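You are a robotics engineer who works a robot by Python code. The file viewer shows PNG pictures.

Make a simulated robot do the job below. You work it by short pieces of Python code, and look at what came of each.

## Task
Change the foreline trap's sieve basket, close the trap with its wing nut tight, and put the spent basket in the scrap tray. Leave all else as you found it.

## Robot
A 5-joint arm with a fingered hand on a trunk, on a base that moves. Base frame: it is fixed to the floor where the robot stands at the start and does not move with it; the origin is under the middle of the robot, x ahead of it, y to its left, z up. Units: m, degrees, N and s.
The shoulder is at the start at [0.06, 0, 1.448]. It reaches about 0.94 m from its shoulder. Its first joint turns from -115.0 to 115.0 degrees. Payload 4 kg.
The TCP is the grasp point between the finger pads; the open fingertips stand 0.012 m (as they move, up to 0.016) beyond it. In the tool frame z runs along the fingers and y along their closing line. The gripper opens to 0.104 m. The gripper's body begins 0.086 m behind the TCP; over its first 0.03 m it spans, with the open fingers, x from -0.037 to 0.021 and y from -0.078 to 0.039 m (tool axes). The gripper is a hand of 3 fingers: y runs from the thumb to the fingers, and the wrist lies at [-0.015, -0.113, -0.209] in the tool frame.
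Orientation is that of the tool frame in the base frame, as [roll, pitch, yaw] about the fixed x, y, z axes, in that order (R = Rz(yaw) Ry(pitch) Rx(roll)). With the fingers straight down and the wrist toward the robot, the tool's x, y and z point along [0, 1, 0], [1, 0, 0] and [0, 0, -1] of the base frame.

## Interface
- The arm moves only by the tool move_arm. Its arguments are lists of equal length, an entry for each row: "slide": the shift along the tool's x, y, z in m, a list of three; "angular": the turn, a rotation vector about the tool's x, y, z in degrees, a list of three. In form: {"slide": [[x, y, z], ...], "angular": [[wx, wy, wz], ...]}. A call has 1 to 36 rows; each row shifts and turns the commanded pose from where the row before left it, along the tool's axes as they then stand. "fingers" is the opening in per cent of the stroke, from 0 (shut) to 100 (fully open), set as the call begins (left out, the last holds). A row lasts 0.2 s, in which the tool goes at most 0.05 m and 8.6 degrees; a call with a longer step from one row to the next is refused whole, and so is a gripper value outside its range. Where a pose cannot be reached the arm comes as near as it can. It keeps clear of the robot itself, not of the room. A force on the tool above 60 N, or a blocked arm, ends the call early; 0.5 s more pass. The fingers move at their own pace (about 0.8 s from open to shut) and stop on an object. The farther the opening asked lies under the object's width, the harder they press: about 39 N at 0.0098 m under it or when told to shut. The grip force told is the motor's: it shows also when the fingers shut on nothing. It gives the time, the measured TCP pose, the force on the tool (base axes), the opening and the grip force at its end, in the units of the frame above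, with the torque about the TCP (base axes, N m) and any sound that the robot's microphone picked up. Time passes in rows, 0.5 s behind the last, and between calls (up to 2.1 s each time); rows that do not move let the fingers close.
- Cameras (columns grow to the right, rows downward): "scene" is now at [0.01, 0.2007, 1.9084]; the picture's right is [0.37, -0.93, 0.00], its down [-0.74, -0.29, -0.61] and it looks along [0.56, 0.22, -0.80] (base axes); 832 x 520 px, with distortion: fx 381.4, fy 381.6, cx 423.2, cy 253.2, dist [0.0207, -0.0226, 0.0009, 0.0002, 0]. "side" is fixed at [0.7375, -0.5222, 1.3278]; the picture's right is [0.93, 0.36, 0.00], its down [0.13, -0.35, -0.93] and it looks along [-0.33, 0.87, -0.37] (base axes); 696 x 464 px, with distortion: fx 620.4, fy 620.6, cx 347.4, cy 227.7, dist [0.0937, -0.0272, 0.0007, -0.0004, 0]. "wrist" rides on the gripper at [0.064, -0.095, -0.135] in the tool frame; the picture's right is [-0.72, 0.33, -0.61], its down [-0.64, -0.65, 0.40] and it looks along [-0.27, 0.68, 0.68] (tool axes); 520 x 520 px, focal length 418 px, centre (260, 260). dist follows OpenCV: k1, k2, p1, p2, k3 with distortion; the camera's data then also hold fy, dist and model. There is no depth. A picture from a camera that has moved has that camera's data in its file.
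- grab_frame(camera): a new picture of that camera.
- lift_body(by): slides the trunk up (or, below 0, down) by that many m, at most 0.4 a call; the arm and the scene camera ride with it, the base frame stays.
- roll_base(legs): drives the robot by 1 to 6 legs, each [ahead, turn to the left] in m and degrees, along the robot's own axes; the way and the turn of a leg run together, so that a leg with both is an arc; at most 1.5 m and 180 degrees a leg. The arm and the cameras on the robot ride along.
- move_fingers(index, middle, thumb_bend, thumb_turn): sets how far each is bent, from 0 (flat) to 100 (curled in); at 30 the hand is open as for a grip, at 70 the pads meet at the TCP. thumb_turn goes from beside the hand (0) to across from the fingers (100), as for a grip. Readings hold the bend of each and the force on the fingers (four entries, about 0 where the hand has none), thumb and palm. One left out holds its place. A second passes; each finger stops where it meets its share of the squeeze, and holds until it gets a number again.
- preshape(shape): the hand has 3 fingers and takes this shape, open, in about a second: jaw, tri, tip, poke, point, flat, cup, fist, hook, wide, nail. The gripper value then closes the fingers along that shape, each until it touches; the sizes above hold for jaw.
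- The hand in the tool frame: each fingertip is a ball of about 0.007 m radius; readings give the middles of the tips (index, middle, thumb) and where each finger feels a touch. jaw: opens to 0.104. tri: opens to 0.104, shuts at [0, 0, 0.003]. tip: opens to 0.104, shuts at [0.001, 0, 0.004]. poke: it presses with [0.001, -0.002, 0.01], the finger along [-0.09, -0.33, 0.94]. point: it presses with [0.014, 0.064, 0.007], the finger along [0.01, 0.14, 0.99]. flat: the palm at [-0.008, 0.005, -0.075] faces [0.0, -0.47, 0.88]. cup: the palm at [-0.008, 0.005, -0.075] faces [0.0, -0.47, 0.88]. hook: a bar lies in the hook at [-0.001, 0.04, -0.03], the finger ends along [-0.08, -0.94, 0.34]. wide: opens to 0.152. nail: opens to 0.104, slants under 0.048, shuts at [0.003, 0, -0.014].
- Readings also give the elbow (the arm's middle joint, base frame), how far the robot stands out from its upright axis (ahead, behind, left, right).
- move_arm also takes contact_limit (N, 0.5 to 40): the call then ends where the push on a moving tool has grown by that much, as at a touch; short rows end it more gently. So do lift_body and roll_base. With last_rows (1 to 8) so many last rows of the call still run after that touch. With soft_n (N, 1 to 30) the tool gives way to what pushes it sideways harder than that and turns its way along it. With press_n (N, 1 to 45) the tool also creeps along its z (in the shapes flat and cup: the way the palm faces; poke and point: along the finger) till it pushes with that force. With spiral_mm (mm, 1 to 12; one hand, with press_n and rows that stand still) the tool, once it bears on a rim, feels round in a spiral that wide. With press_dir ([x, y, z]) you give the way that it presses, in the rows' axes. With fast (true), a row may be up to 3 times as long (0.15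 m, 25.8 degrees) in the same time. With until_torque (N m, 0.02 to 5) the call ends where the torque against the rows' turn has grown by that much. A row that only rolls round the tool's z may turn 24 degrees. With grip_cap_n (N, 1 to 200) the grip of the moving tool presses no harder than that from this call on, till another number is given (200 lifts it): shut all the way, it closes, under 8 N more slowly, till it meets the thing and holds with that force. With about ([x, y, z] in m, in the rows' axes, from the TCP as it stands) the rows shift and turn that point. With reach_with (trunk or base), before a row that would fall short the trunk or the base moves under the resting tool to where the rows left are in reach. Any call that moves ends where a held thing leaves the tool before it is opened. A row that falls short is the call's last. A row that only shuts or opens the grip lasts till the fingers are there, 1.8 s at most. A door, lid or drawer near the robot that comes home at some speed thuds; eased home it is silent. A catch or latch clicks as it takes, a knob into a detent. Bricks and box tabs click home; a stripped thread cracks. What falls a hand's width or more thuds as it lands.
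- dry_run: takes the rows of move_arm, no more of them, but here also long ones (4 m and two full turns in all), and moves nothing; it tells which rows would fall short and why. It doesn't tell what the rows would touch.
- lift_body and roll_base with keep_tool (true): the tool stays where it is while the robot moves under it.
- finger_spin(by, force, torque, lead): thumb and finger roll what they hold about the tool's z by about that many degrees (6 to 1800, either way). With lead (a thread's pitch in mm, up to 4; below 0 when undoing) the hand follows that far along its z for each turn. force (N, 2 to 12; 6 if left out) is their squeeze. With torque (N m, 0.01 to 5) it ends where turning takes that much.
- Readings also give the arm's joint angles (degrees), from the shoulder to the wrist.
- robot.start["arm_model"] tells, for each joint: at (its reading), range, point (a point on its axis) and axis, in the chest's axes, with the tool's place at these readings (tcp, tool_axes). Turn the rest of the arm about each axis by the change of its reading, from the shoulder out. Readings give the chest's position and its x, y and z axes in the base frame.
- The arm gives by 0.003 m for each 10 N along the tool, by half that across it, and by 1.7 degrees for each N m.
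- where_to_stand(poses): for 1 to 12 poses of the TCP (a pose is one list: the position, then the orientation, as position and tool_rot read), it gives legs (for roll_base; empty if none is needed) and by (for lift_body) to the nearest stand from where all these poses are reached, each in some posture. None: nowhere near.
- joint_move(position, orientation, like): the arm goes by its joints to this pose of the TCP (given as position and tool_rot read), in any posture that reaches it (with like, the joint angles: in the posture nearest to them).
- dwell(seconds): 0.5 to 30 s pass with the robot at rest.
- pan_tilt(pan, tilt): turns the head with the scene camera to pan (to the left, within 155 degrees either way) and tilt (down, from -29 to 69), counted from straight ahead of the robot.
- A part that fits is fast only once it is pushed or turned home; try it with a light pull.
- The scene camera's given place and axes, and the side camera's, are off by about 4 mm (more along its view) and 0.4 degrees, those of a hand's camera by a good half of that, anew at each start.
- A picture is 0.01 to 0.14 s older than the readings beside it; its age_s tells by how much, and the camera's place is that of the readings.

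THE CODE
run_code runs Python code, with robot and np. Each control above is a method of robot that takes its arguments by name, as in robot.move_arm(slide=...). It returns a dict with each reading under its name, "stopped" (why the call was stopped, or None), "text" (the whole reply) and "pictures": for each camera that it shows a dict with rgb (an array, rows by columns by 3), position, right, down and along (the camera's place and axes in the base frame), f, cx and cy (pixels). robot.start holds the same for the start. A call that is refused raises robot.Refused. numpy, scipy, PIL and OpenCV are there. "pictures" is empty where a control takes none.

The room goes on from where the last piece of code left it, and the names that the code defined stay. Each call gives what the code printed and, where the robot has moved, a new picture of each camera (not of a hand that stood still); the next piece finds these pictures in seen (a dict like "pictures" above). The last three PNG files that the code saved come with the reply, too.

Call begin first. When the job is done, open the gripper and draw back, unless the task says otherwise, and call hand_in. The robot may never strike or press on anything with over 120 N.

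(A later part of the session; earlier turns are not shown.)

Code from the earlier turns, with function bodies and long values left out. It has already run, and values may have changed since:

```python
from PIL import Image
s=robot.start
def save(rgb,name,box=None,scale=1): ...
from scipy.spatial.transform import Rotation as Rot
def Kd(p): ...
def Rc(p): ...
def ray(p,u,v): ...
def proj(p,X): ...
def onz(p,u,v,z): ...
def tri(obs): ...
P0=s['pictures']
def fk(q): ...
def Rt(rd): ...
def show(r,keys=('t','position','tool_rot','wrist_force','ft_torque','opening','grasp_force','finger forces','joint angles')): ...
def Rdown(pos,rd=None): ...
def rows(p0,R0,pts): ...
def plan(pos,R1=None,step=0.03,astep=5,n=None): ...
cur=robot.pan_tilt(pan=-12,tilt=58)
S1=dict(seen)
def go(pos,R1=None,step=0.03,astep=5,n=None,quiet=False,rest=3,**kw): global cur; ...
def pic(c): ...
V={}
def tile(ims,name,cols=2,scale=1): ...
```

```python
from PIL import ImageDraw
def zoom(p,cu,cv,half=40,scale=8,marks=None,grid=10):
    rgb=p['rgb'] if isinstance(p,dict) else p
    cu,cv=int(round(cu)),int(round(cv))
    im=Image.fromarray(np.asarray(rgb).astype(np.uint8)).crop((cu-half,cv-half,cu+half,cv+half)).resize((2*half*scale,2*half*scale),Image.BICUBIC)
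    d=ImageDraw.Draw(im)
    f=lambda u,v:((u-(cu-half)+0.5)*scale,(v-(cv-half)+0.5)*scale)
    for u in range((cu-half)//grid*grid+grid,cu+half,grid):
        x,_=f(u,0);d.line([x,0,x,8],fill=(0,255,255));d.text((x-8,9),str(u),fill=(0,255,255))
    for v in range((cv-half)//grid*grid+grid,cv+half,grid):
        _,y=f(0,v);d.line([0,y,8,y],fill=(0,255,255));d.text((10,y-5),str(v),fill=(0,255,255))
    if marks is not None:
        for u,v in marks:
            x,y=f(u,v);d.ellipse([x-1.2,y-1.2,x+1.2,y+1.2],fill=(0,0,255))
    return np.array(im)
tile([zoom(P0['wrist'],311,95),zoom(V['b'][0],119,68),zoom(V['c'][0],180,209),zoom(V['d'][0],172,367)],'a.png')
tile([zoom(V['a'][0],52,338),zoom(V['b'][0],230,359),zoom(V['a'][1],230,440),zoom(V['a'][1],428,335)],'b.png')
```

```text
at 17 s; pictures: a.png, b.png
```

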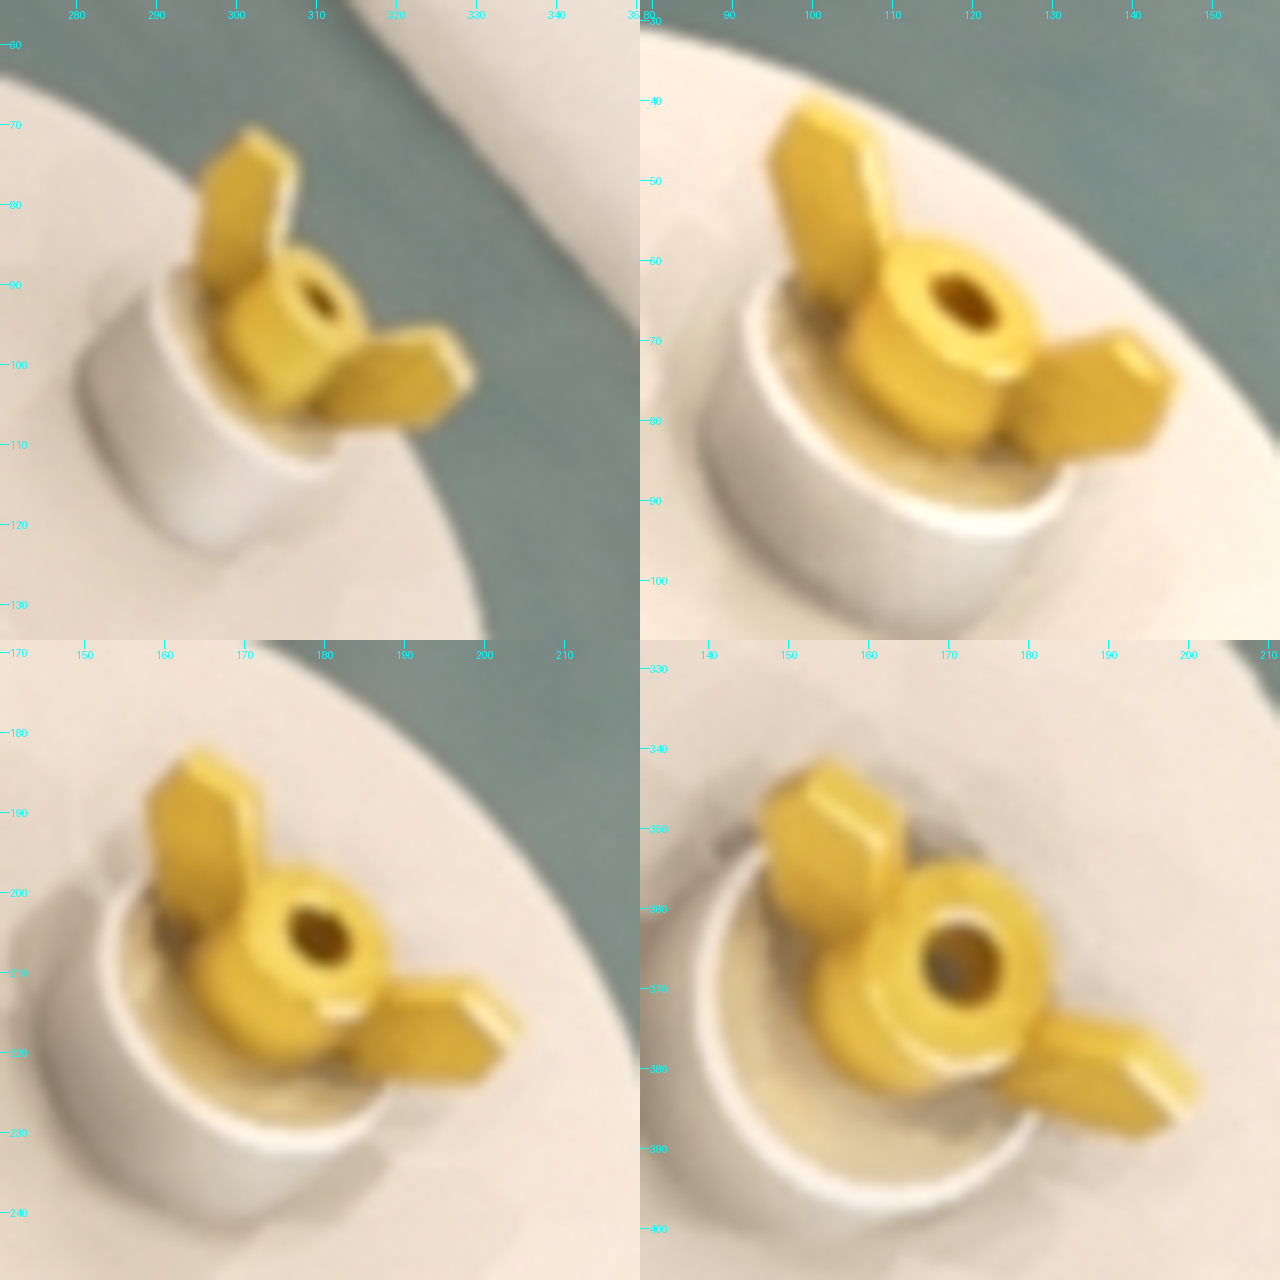

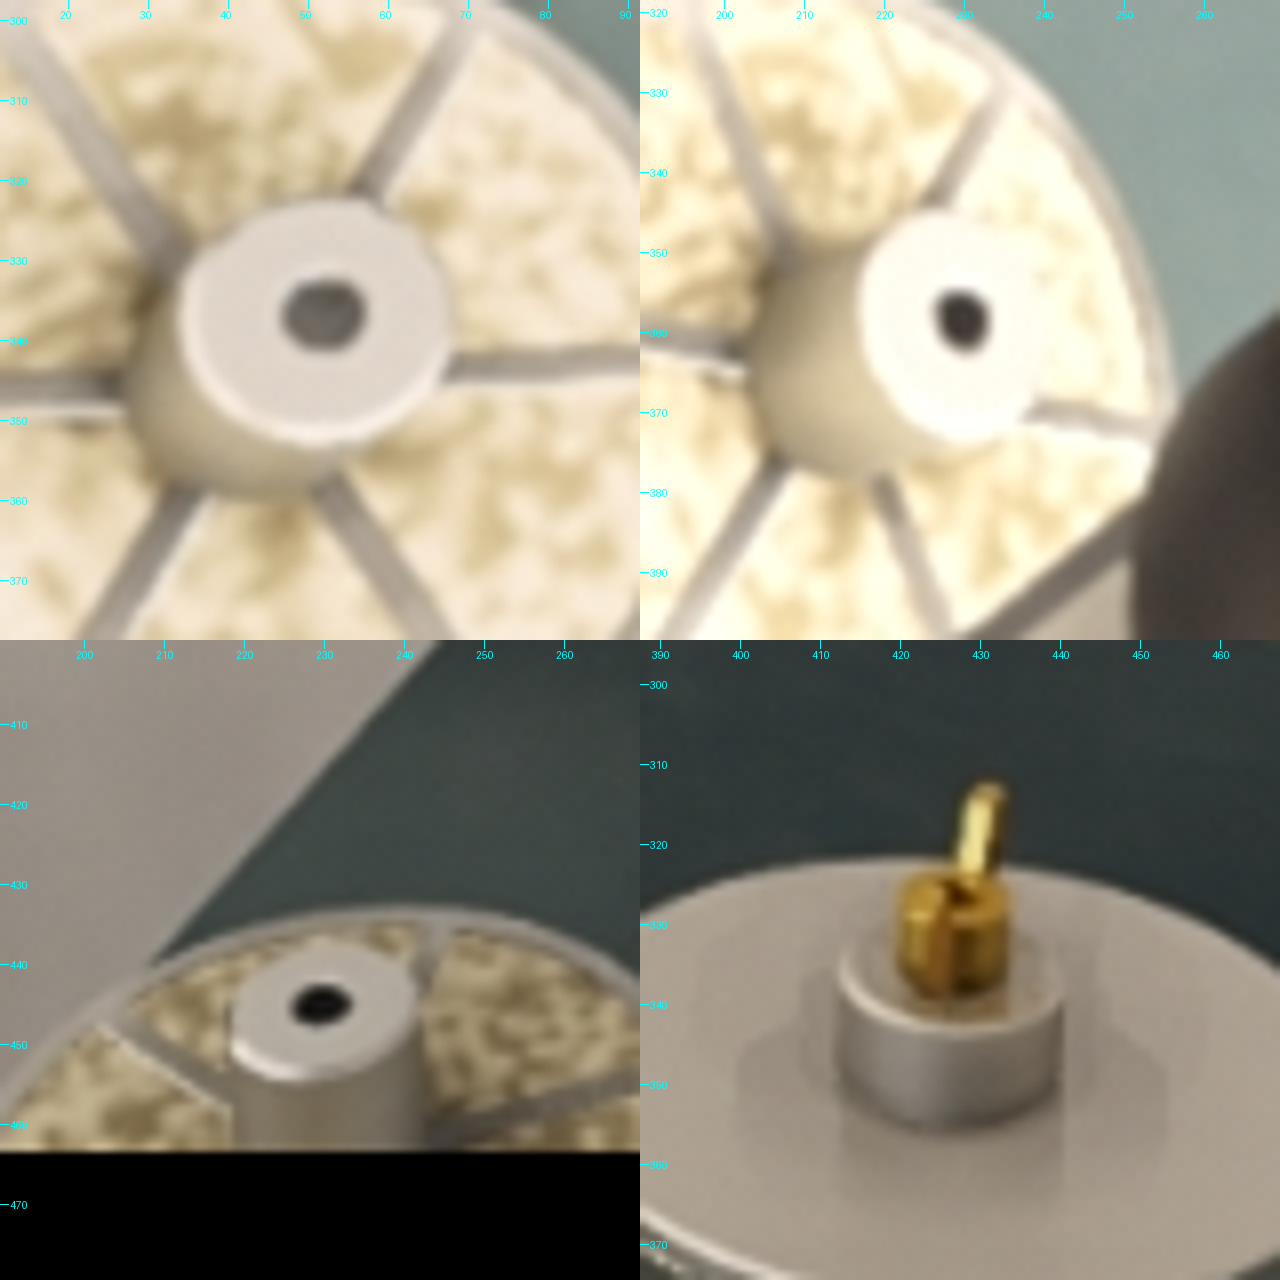

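```python
nut_obs=[(P0['wrist'],310.3,92.0),(V['b'][0],119.2,65.2),(V['c'][0],179.5,205.4),(V['d'][0],171.7,366.8)]
print('nut top',tri(nut_obs)); print('with side',tri(nut_obs+[(V['a'][1],427,326.3)]))
bas_obs=[(V['a'][0],52,336.8),(V['b'][0],229.7,358.5)]
print('basket',tri(bas_obs), tri(bas_obs+[(V['a'][1],229.7,445)]))
print('wingL tip',tri([(P0['wrist'],302,71),(V['b'][0],100,40.5),(V['c'][0],164,182.5),(V['d'][0],154,343)]))
print('wingR tip',tri([(P0['wrist'],329,101.5),(V['b'][0],145,75),(V['c'][0],204,217),(V['d'][0],200.5,384)]))
def tips(rd): return np.array(rd['position'])+np.array(rd['fingertips'])@Rt(rd).T
ims=[]
for k in 'bcde':
    w,sd,rd=V[k]; m=proj(sd,tips(rd)); 
    ims.append(zoom(sd,*m[0],half=25,scale=8,marks=m)); ims.append(zoom(sd,*m[2],half=25,scale=8,marks=m))
tile(ims,'a.png',4)
w,sd,rd=V['c'];m=proj(w,tips(rd));print(m)
tile([zoom(w,*m[0],marks=m),zoom(w,*m[2],marks=m)],'b.png')
```

```text
nut top (array([0.6161, 0.0472, 0.9874]), [0.0005, 0.0012, 0.0011, 0.0008])
with side (array([0.6144, 0.0469, 0.9878]), [0.0008, 0.0014, 0.002, 0.0007, 0.0035])
basket (array([ 0.4755, -0.1282,  0.9328]), [0.0007, 0.0007]) (array([ 0.4753, -0.1293,  0.9315]), [0.0006, 0.0017, 0.002])
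wingL tip (array([0.6166, 0.0652, 0.9945]), [0.0005, 0.0015, 0.0012, 0.0008])
wingR tip (array([0.6157, 0.0294, 0.9946]), [0.0006, 0.001, 0.0013, 0.0008])
[[271.2749 253.6319]
 [293.3267 273.1877]
 [174.9798 492.2794]]
at 17 s; pictures: a.png, b.png
```

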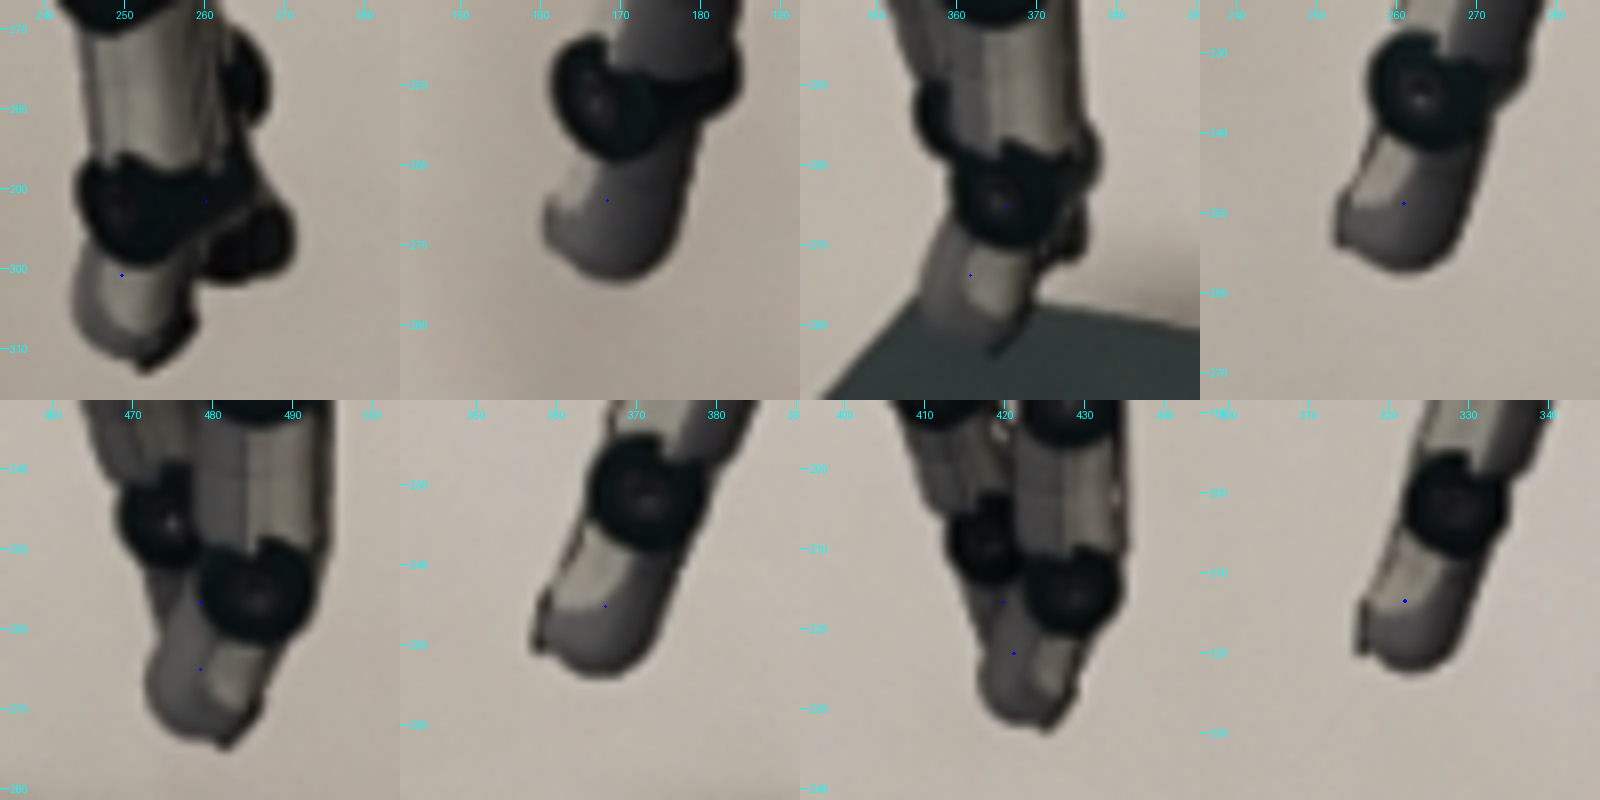

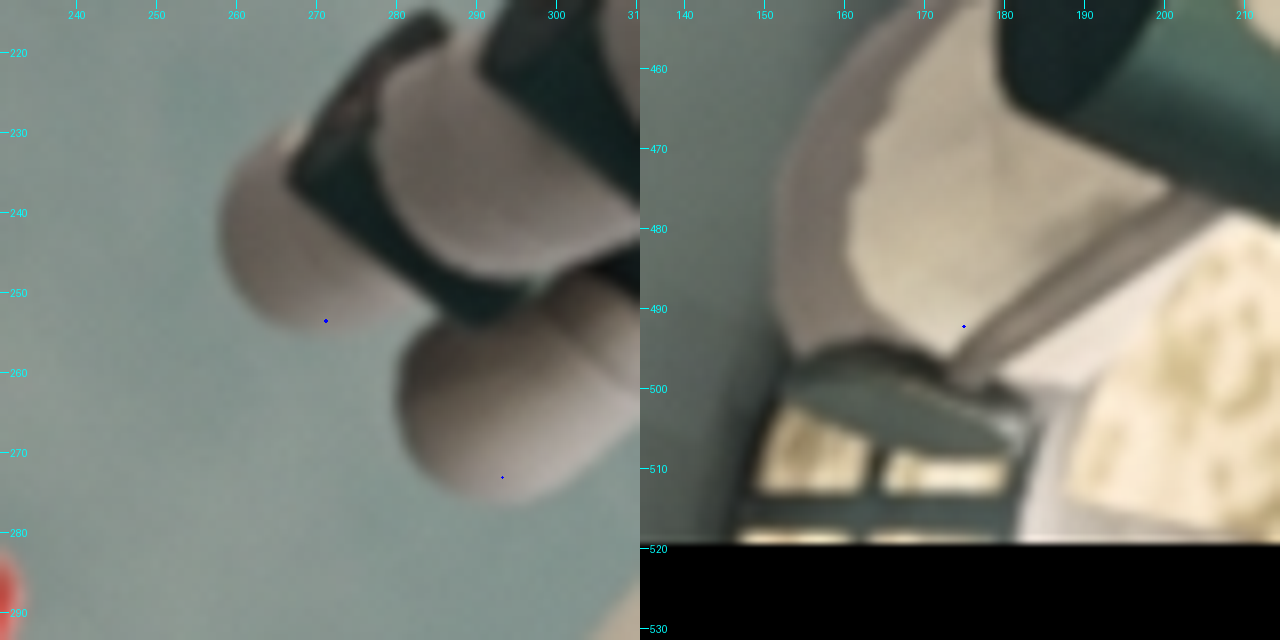

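```python
L=[(P0['wrist'],152,156),(P0['wrist'],251,247),(P0['wrist'],211,103),(P0['wrist'],289,182),
   (V['b'][0],101,259),(V['c'][0],131,380),(V['d'][0],85,292),(V['e'][0],215,312),(V['e'][0],121,404),(V['a'][1],345,452),(V['a'][1],493,408),(S1['scene'],417,244)]
tile([zoom(p,u,v,half=15,scale=12,grid=5) for p,u,v in L],'a.png',4)
```

```text
at 17 s; pictures: a.png
```

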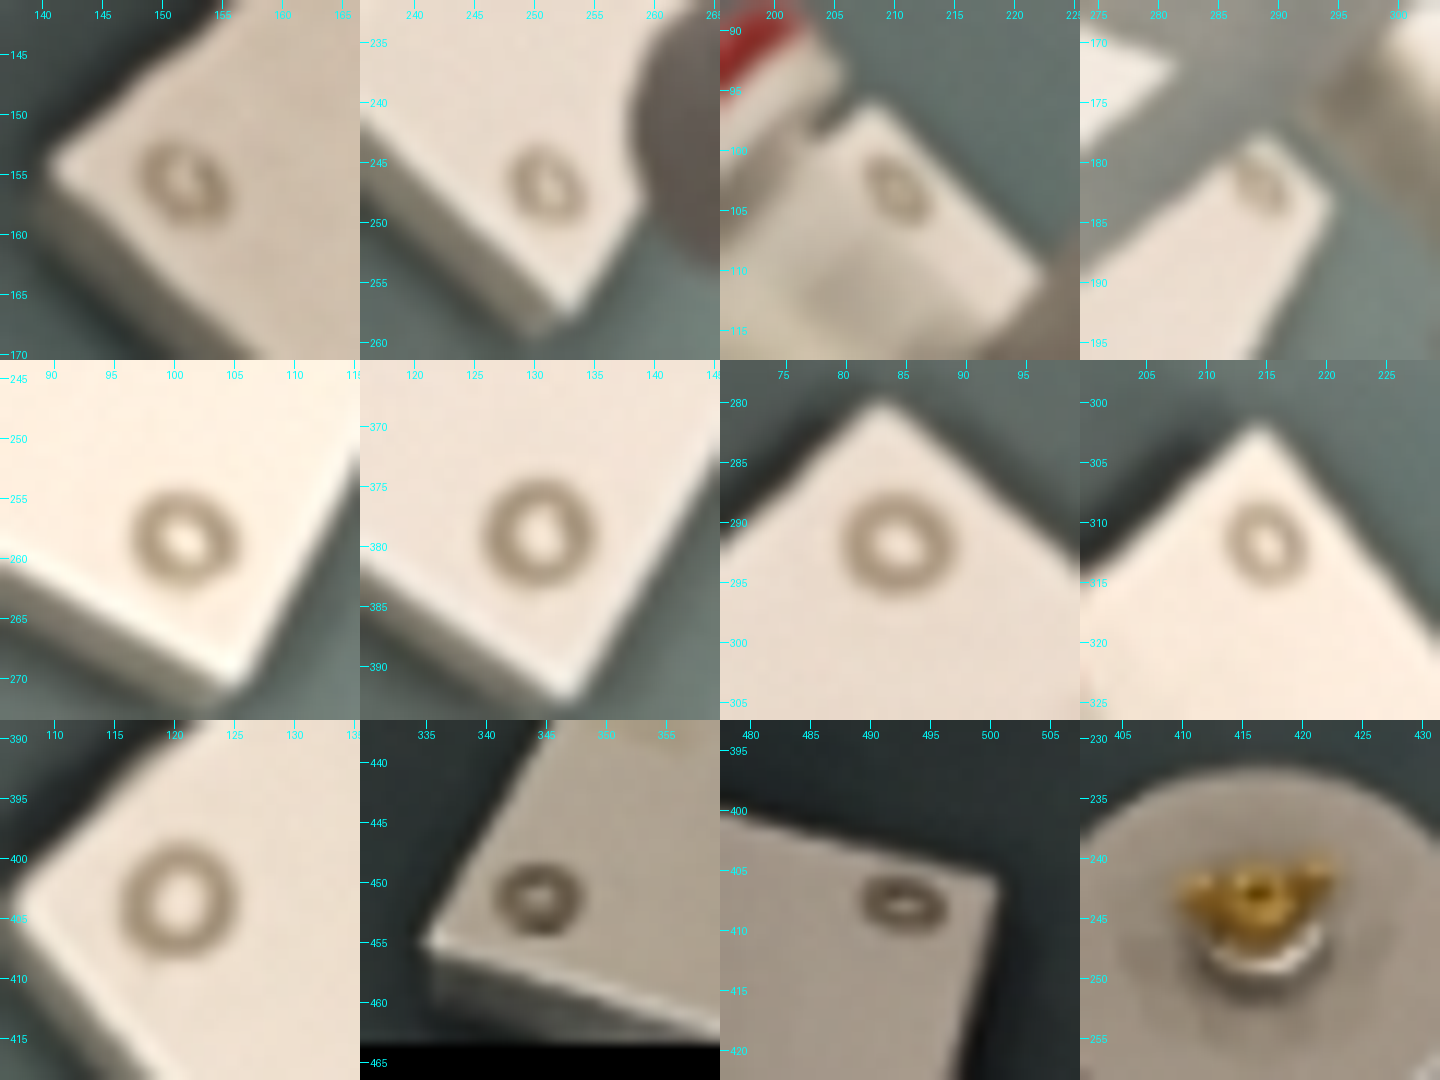

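```python
from scipy.optimize import least_squares
W0=P0['wrist'];SD=V['a'][1];w=lambda k:V[k][0]
OBS={'nut':[('w',)+o for o in nut_obs]+[('s',SD,427.3,326.3)],
 'bas':[('w',)+o for o in bas_obs]+[('s',SD,229.7,445)],
 'FL':[('w',W0,151.9,155.9),('w',w('e'),120.4,403.6)],
 'FR':[('w',W0,251.1,246.9),('w',w('b'),100.9,258.4),('w',w('c'),130.4,379.0),('s',SD,344.4,451.3)],
 'BL':[('w',W0,210.3,103.3),('w',w('d'),84.4,291.9),('w',w('e'),215.0,311.8),('s',SD,492.8,407.9)],
 'wL':[('w',W0,302,71),('w',w('b'),100,40.5),('w',w('c'),164,182.5),('w',w('d'),154,343)],
 'wR':[('w',W0,329,101.5),('w',w('b'),145,75),('w',w('c'),204,217),('w',w('d'),200.5,384)]}
FIX=[('w',w('c'),tips(V['c'][2])[0],270.9,242,1),('w',w('c'),tips(V['c'][2])[1],292.9,263.4,1),('w',w('c'),tips(V['c'][2])[2],172,481,3)]
for k,a,b in [('b',(169.3,267.1),(250.5,304)),('c',(260.7,250.5),(362.3,275.8)),('d',(365.4,247.3),(478.3,267.2)),('e',(323,216.3),(422.7,223.3))]:
    FIX.append(('s',SD,tips(V[k][2])[2],*a,1));FIX.append(('s',SD,tips(V[k][2])[1],*b,1))
def corr(p,x):
    q=dict(p);Rm=Rc(p);q['position']=np.array(p['position'])+Rm@x[:3]
    Rn=Rm@Rot.from_rotvec(x[3:6]).as_matrix();q['right'],q['down'],q['along']=Rn.T;return q
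def BA():
    names=list(OBS)
    x0=np.concatenate([np.zeros(12)]+[tri([o[1:] for o in OBS[n]])[0] for n in names])
    def res(x):
        C={'w':x[:6],'s':x[6:12]};r=[x[:3]/0.003,x[3:6]/np.radians(0.3),x[6:9]/0.005,x[9:12]/np.radians(0.4)]
        for i,n in enumerate(names):
            for c,p,u,v in OBS[n]: r.append((proj(corr(p,C[c]),x[12+3*i:15+3*i])[0]-[u,v])/0.5)
        for c,p,X,u,v,sg in FIX: r.append((proj(corr(p,C[c]),X)[0]-[u,v])/sg)
        return np.concatenate(r)
    o=least_squares(res,x0,x_scale=0.001)
    print('wrist',o.x[:3],np.degrees(o.x[3:6]),'side',o.x[6:9],np.degrees(o.x[9:12]))
    sd=np.sqrt(np.diag(np.linalg.inv(o.jac.T@o.jac)))
    for i,n in enumerate(names): print(n,o.x[12+3*i:15+3*i],sd[12+3*i:15+3*i])
    print(np.round(o.fun,1))
    return o.x[:6],o.x[6:12],{n:o.x[12+3*i:15+3*i] for i,n in enumerate(names)}
XW,XS,PT=BA()
cw=lambda p:corr(p,XW); cs=lambda p:corr(p,XS)
```

```text
wrist [-0.0002  0.0055 -0.0015] [0.0742 0.1031 0.044 ] side [-0.0011 -0.0028 -0.0009] [-0.0792  0.0558  0.2157]
nut [0.6111 0.0444 0.9873] [0.0005 0.0004 0.0006]
bas [ 0.4706 -0.1295  0.9321] [0.0005 0.0005 0.0007]
FL [0.5435 0.1134 0.8579] [0.0009 0.0006 0.0013]
FR [ 0.5429 -0.0207  0.8564] [0.0006 0.0006 0.0008]
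BL [0.6799 0.1107 0.8554] [0.0007 0.0006 0.0009]
wL [0.6116 0.0622 0.9942] [0.0007 0.0004 0.0008]
wR [0.6105 0.0266 0.9945] [0.0007 0.0004 0.0008]
[-0.1  1.8 -0.5  0.2  0.3  0.1 -0.2 -0.6 -0.2 -0.2  0.1  0.5  0.9 -0.8
 -1.2 -0.9  0.8  2.9  0.  -1.7 -1.2  0.9  0.7 -2.3 -1.6  1.2 -1.5 -0.3
 -0.1 -0.   0.1  0.1  0.9 -0.1 -1.2 -1.4  0.2  2.7  1.8  0.2 -0.4  1.7
 -0.7  0.2  1.4 -1.4 -0.1 -0.4  0.7  0.4 -2.  -1.7  1.   3.5  0.3 -1.3
  1.1 -1.  -0.8 -0.7  0.8  3.7 -0.6 -1.7 -0.   1.6 -0.1 -0.1  1.3 -2.4
  0.  -0.   0.3 -0.6  1.   0.6  0.3  0.1  1.3 -0.2  0.8 -0.6 -0.5 -1.
 -1.2  1.2]
at 17 s; pictures: none, as the robot has not moved
```

```python
def circ(c,r,z,n=60):
    a=np.linspace(0,2*np.pi,n,endpoint=False);return np.c_[c[0]+r*np.cos(a),c[1]+r*np.sin(a),np.full(n,z)]
TC=np.array([0.6112,0.0446]);BC=PT['bas'][:2]
M=np.vstack([circ(TC,0.055,0.961,120),circ(TC,0.015,0.961),circ(TC,0.015,0.977),circ(TC,0.007,0.9873,24),circ(TC,0.007,0.977,24),circ(TC,0.048,0.856,100)])
ims=[]
for p in [cw(w('b')),cw(w('d')),cs(SD),cw(W0)]:
    m=proj(p,M);c=proj(p,[*TC,0.945])[0];ims.append(zoom(p,*c,half=90,scale=4,marks=m,grid=20))
tile(ims,'a.png')
M=np.vstack([circ(BC,0.04,0.915,120),circ(BC,0.04,0.85,120),circ(BC,0.01,0.932,30),circ(BC,0.01,0.915,30)])
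ims=[]
for p in [cw(w('a')),cw(w('b')),cs(SD),cw(w('c'))]:
    m=proj(p,M);c=proj(p,[*BC,0.90])[0];ims.append(zoom(p,*c,half=90,scale=4,marks=m,grid=20))
tile(ims,'b.png')
```

```text
at 17 s; pictures: a.png, b.png
```

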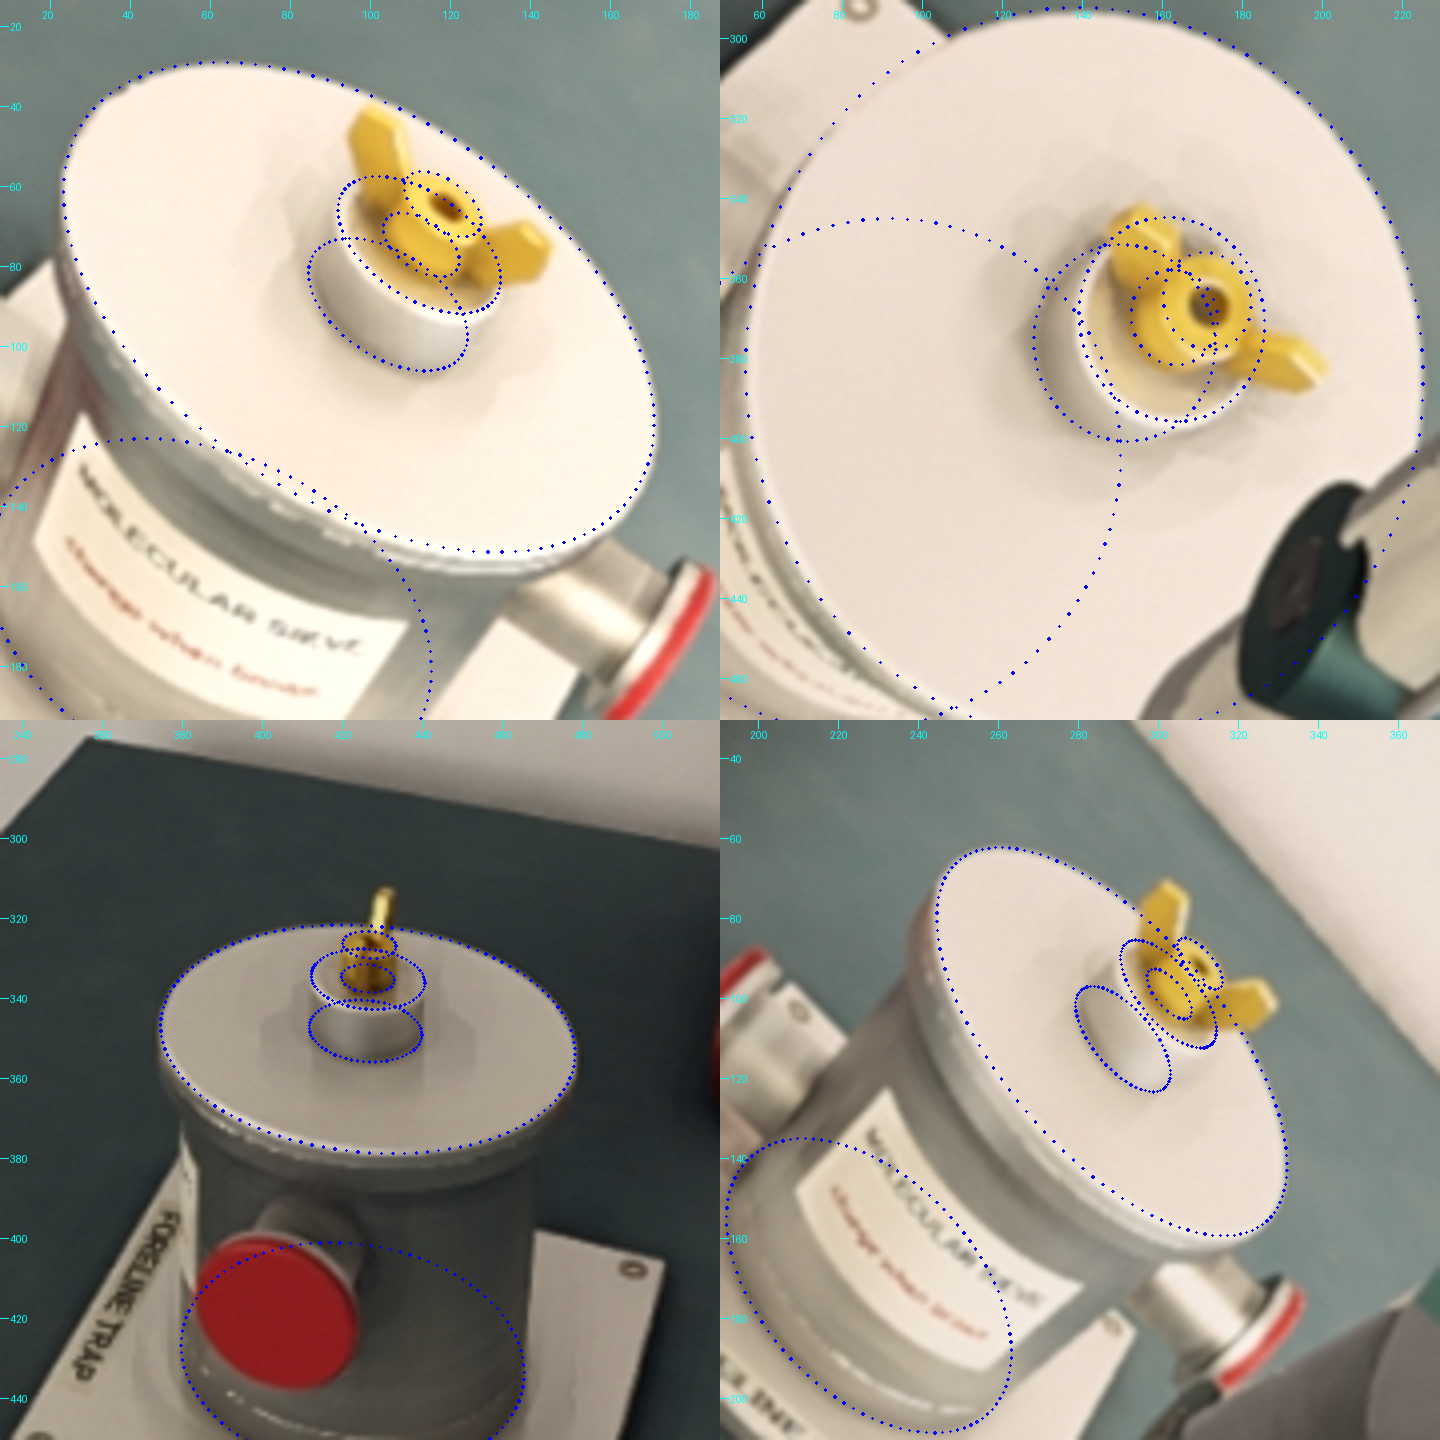

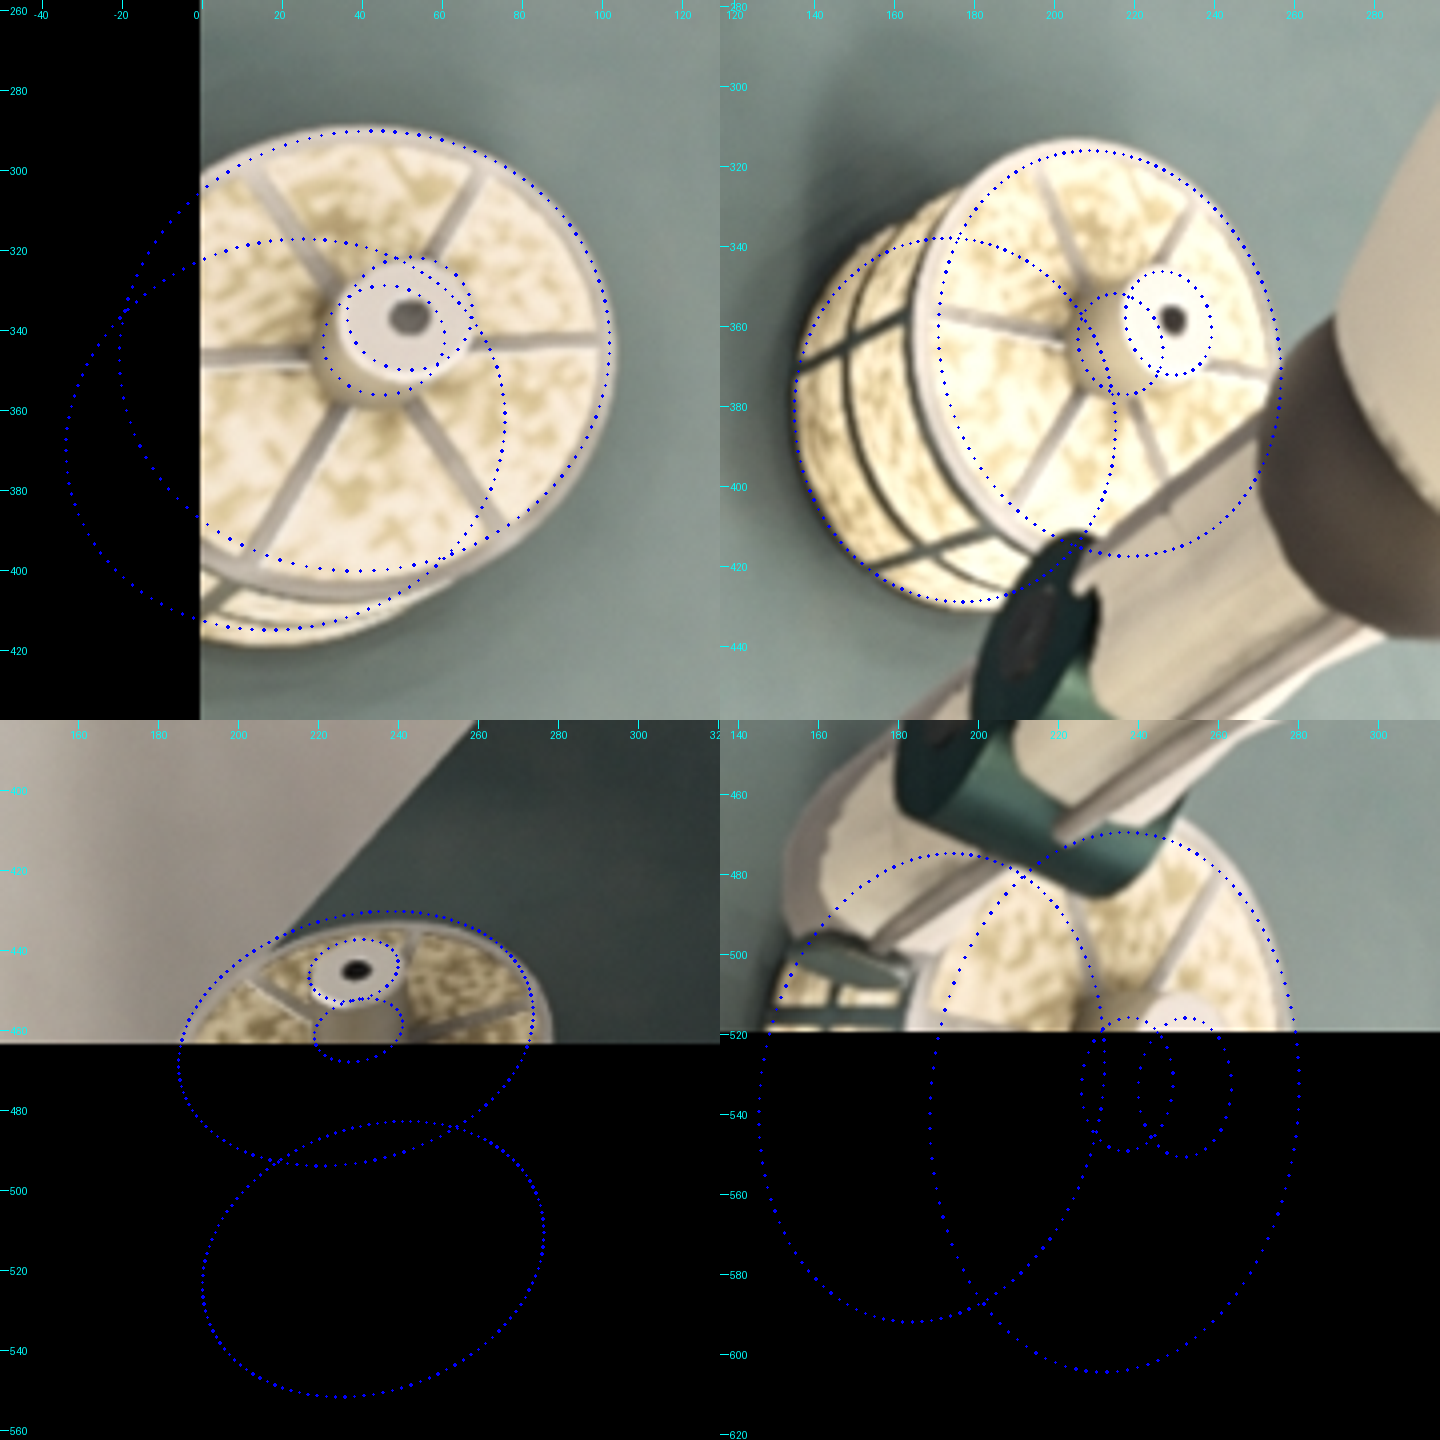

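```python
go([0.56,0.04,1.07])
ims=[]
for sh,f in [('tip',100),('tip',25),('tip',0),('nail',25),('poke',None),('point',None)]:
    if cur['shape']!=sh: cur=robot.preshape(shape=sh)
    if f is not None: cur=robot.move_arm(slide=[[0,0,0]]*5,angular=[[0,0,0]]*5,fingers=f)
    print(sh,f,cur['opening'],cur['bend'],cur['fingertips'],cur['position'])
    sd=cs(pic('side'));ww=cw(pic('wrist'))
    ims.append(zoom(sd,*proj(sd,np.array(cur['position'])+[0,0,0.04])[0],half=85,scale=3,marks=proj(sd,tips(cur)),grid=50))
    ims.append(zoom(ww,260,310,half=127,scale=2,marks=proj(ww,tips(cur)),grid=50))
ims=[np.pad(m,((0,510-m.shape[0]),(0,510-m.shape[1]),(0,0))) for m in ims]
tile(ims[0::2],'a.png',3);tile(ims[1::2],'b.png',3)
```

```text
stopped: None | t=18.7 position=[0.5607, 0.0403, 1.0693] tool_rot=[179.9, 0.0, 92.9] wrist_force=[-0.3, 0.1, 0.0] ft_torque=[0.0, -0.02, 0.03] opening=0.1036 grasp_force=0.0 finger forces=[0.1, 0.0, 0.0, 0.1, 0.0, 0.0] joint angles=[-2.8, 52.9, 0.0, 117.9, 0.0, -28.0, -0.1]
    ['mean force: [0.34, 0.15, -0.05]', "joints allow a turn about the tool's z of: [0.0, 0.0]"]
tip 100 0.0978 [31.0, 93.0, 30.0, 97.0] [[0.0008, 0.0583, 0.0018], [-0.0084, -0.0035, -0.0479], [0.0003, -0.0599, 0.0013]] [0.5607, 0.0403, 1.0692]
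tip 25 0.0244 [60.0, 93.0, 60.0, 100.0] [[-0.0004, 0.02, 0.0044], [-0.0084, -0.0035, -0.0479], [-0.0005, -0.0204, 0.0024]] [0.5607, 0.0403, 1.0692]
tip 0 0.0001 [78.0, 95.0, 79.0, 100.0] [[0.0059, -0.019, -0.0069], [-0.0088, 0.0007, -0.0519], [-0.0044, 0.0118, -0.0052]] [0.5607, 0.0403, 1.0692]
nail 25 0.0256 [71.0, 93.0, 50.0, 100.0] [[0.0019, 0.0203, -0.0146], [-0.009, -0.0045, -0.0472], [0.0022, -0.0211, -0.0153]] [0.5607, 0.0403, 1.0692]
poke None 0.0 [71.0, 92.0, 100.0, 86.0] [[0.0026, -0.0019, 0.0018], [-0.0091, -0.0042, -0.045], [0.0153, 0.0055, -0.0363]] [0.5606, 0.0403, 1.0693]
point None 0.0 [28.0, 96.0, 97.0, 63.0] [[0.0132, 0.064, -0.0009], [-0.0105, -0.0081, -0.0523], [0.0192, 0.0328, -0.0263]] [0.5606, 0.0402, 1.0693]
at 33 s; pictures: scene, wrist, side, a.png, b.png
```

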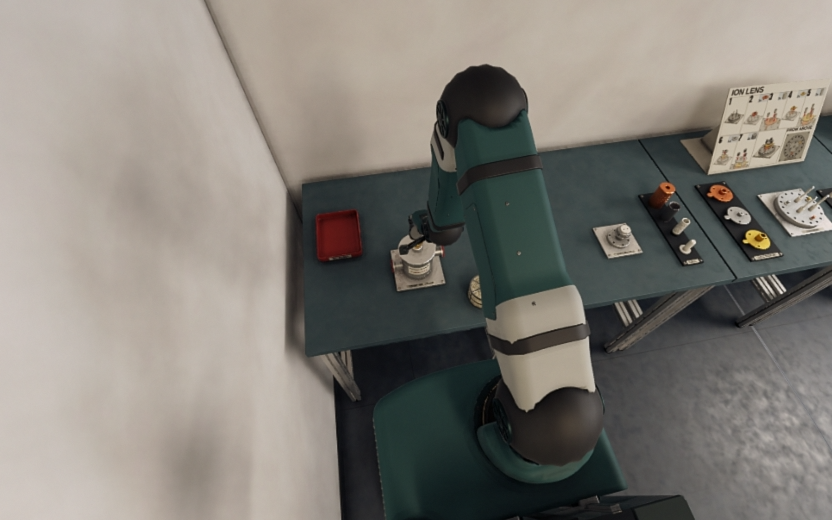

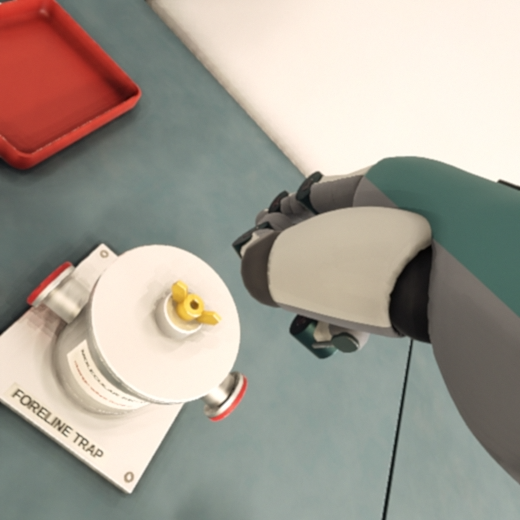

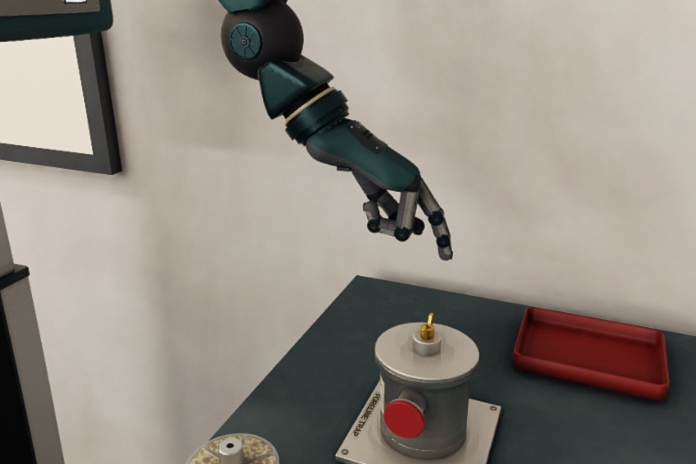

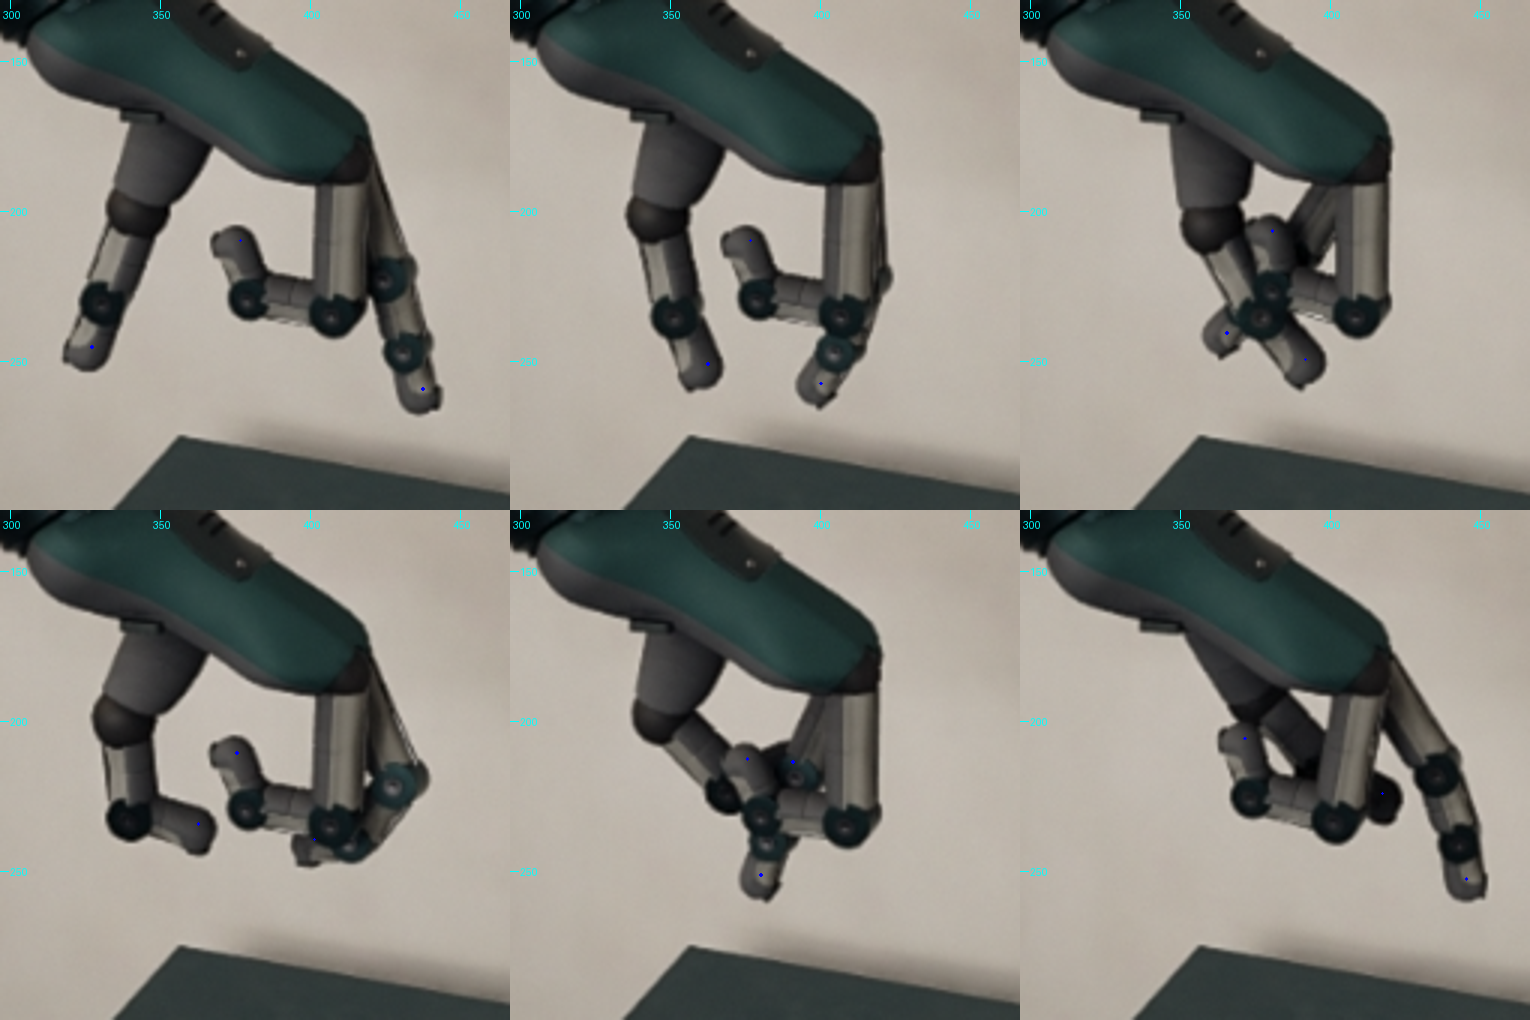

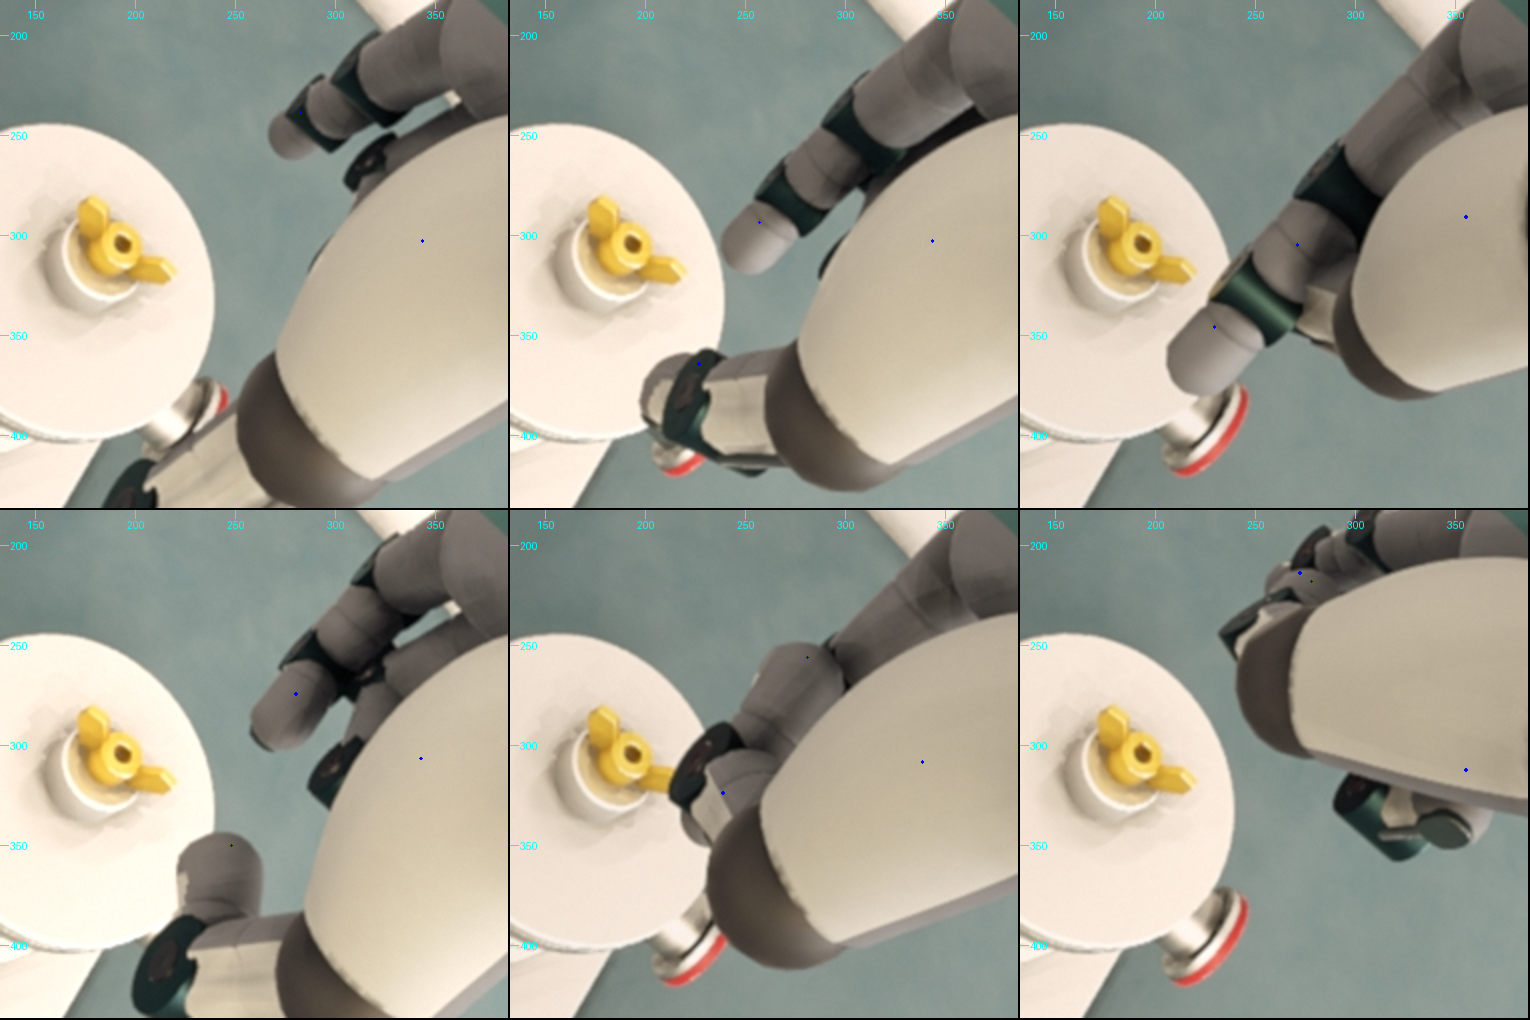

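```python
def camintool(p,rd): return Rt(rd).T@(np.array(p['position'])-rd['position']), np.degrees(Rot.from_matrix(Rt(rd).T@Rc(p)).as_rotvec())
print(camintool(P0['wrist'],s))
for k in 'abcde': print(k,camintool(V[k][0],V[k][2]))
g=robot.grab_frame(camera='wrist');print(g['text']);print(camintool(g['pictures']['wrist'],cur))
print(camintool(seen['wrist'],cur))
print(XW,XS, V['c'][2]['fingertips'])
cur=robot.preshape(shape='jaw');cur=robot.move_arm(slide=[[0,0,0]]*5,angular=[[0,0,0]]*5,fingers=100)
ww=pic('wrist');print(cur['fingertips'],proj(ww,tips(cur)),proj(cw(ww),tips(cur)),proj(cw(ww),PT['nut']))
tile([zoom(ww,280,250,marks=proj(cw(ww),tips(cur))),zoom(ww,190,305,marks=proj(cw(ww),PT['nut']))],'a.png')
```

```text
(array([ 0.0646, -0.095 , -0.1358]), array([-38.8698,  48.153 , 134.3581]))
a (array([ 0.0641, -0.0958, -0.1369]), array([-38.9167,  47.8847, 134.5294]))
b (array([ 0.0644, -0.0944, -0.1366]), array([-38.8232,  47.9651, 134.366 ]))
c (array([ 0.0655, -0.0941, -0.1377]), array([-38.9478,  48.1082, 134.2054]))
d (array([ 0.0632, -0.0948, -0.1379]), array([-38.793 ,  47.9588, 134.3673]))
e (array([ 0.0652, -0.095 , -0.1359]), array([-38.9055,  47.7542, 134.3425]))
taken
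(array([ 0.064 , -0.0976, -0.1354]), array([-38.8885,  47.9407, 134.4171]))
(array([ 0.064 , -0.0976, -0.1354]), array([-38.8885,  47.9407, 134.4171]))
[-0.0002  0.0055 -0.0015  0.0013  0.0018  0.0008] [-0.0011 -0.0028 -0.0009 -0.0014  0.001   0.0038] [[0.0059, 0.0572, 0.0026], [-0.011, 0.059, 0.004], [0.0003, -0.0589, 0.0021]]
[[0.0061, 0.0589, 0.003], [-0.0107, 0.0592, 0.0044], [-0.0001, -0.0591, 0.002]] [[274.8677 242.1649]
 [295.7935 263.5421]
 [181.8114 478.0189]] [[274.4462 232.2852]
 [295.2382 253.7672]
 [182.6849 459.8971]] [[196.6832 300.802 ]]
at 35 s; pictures: scene, wrist, side, a.png
```

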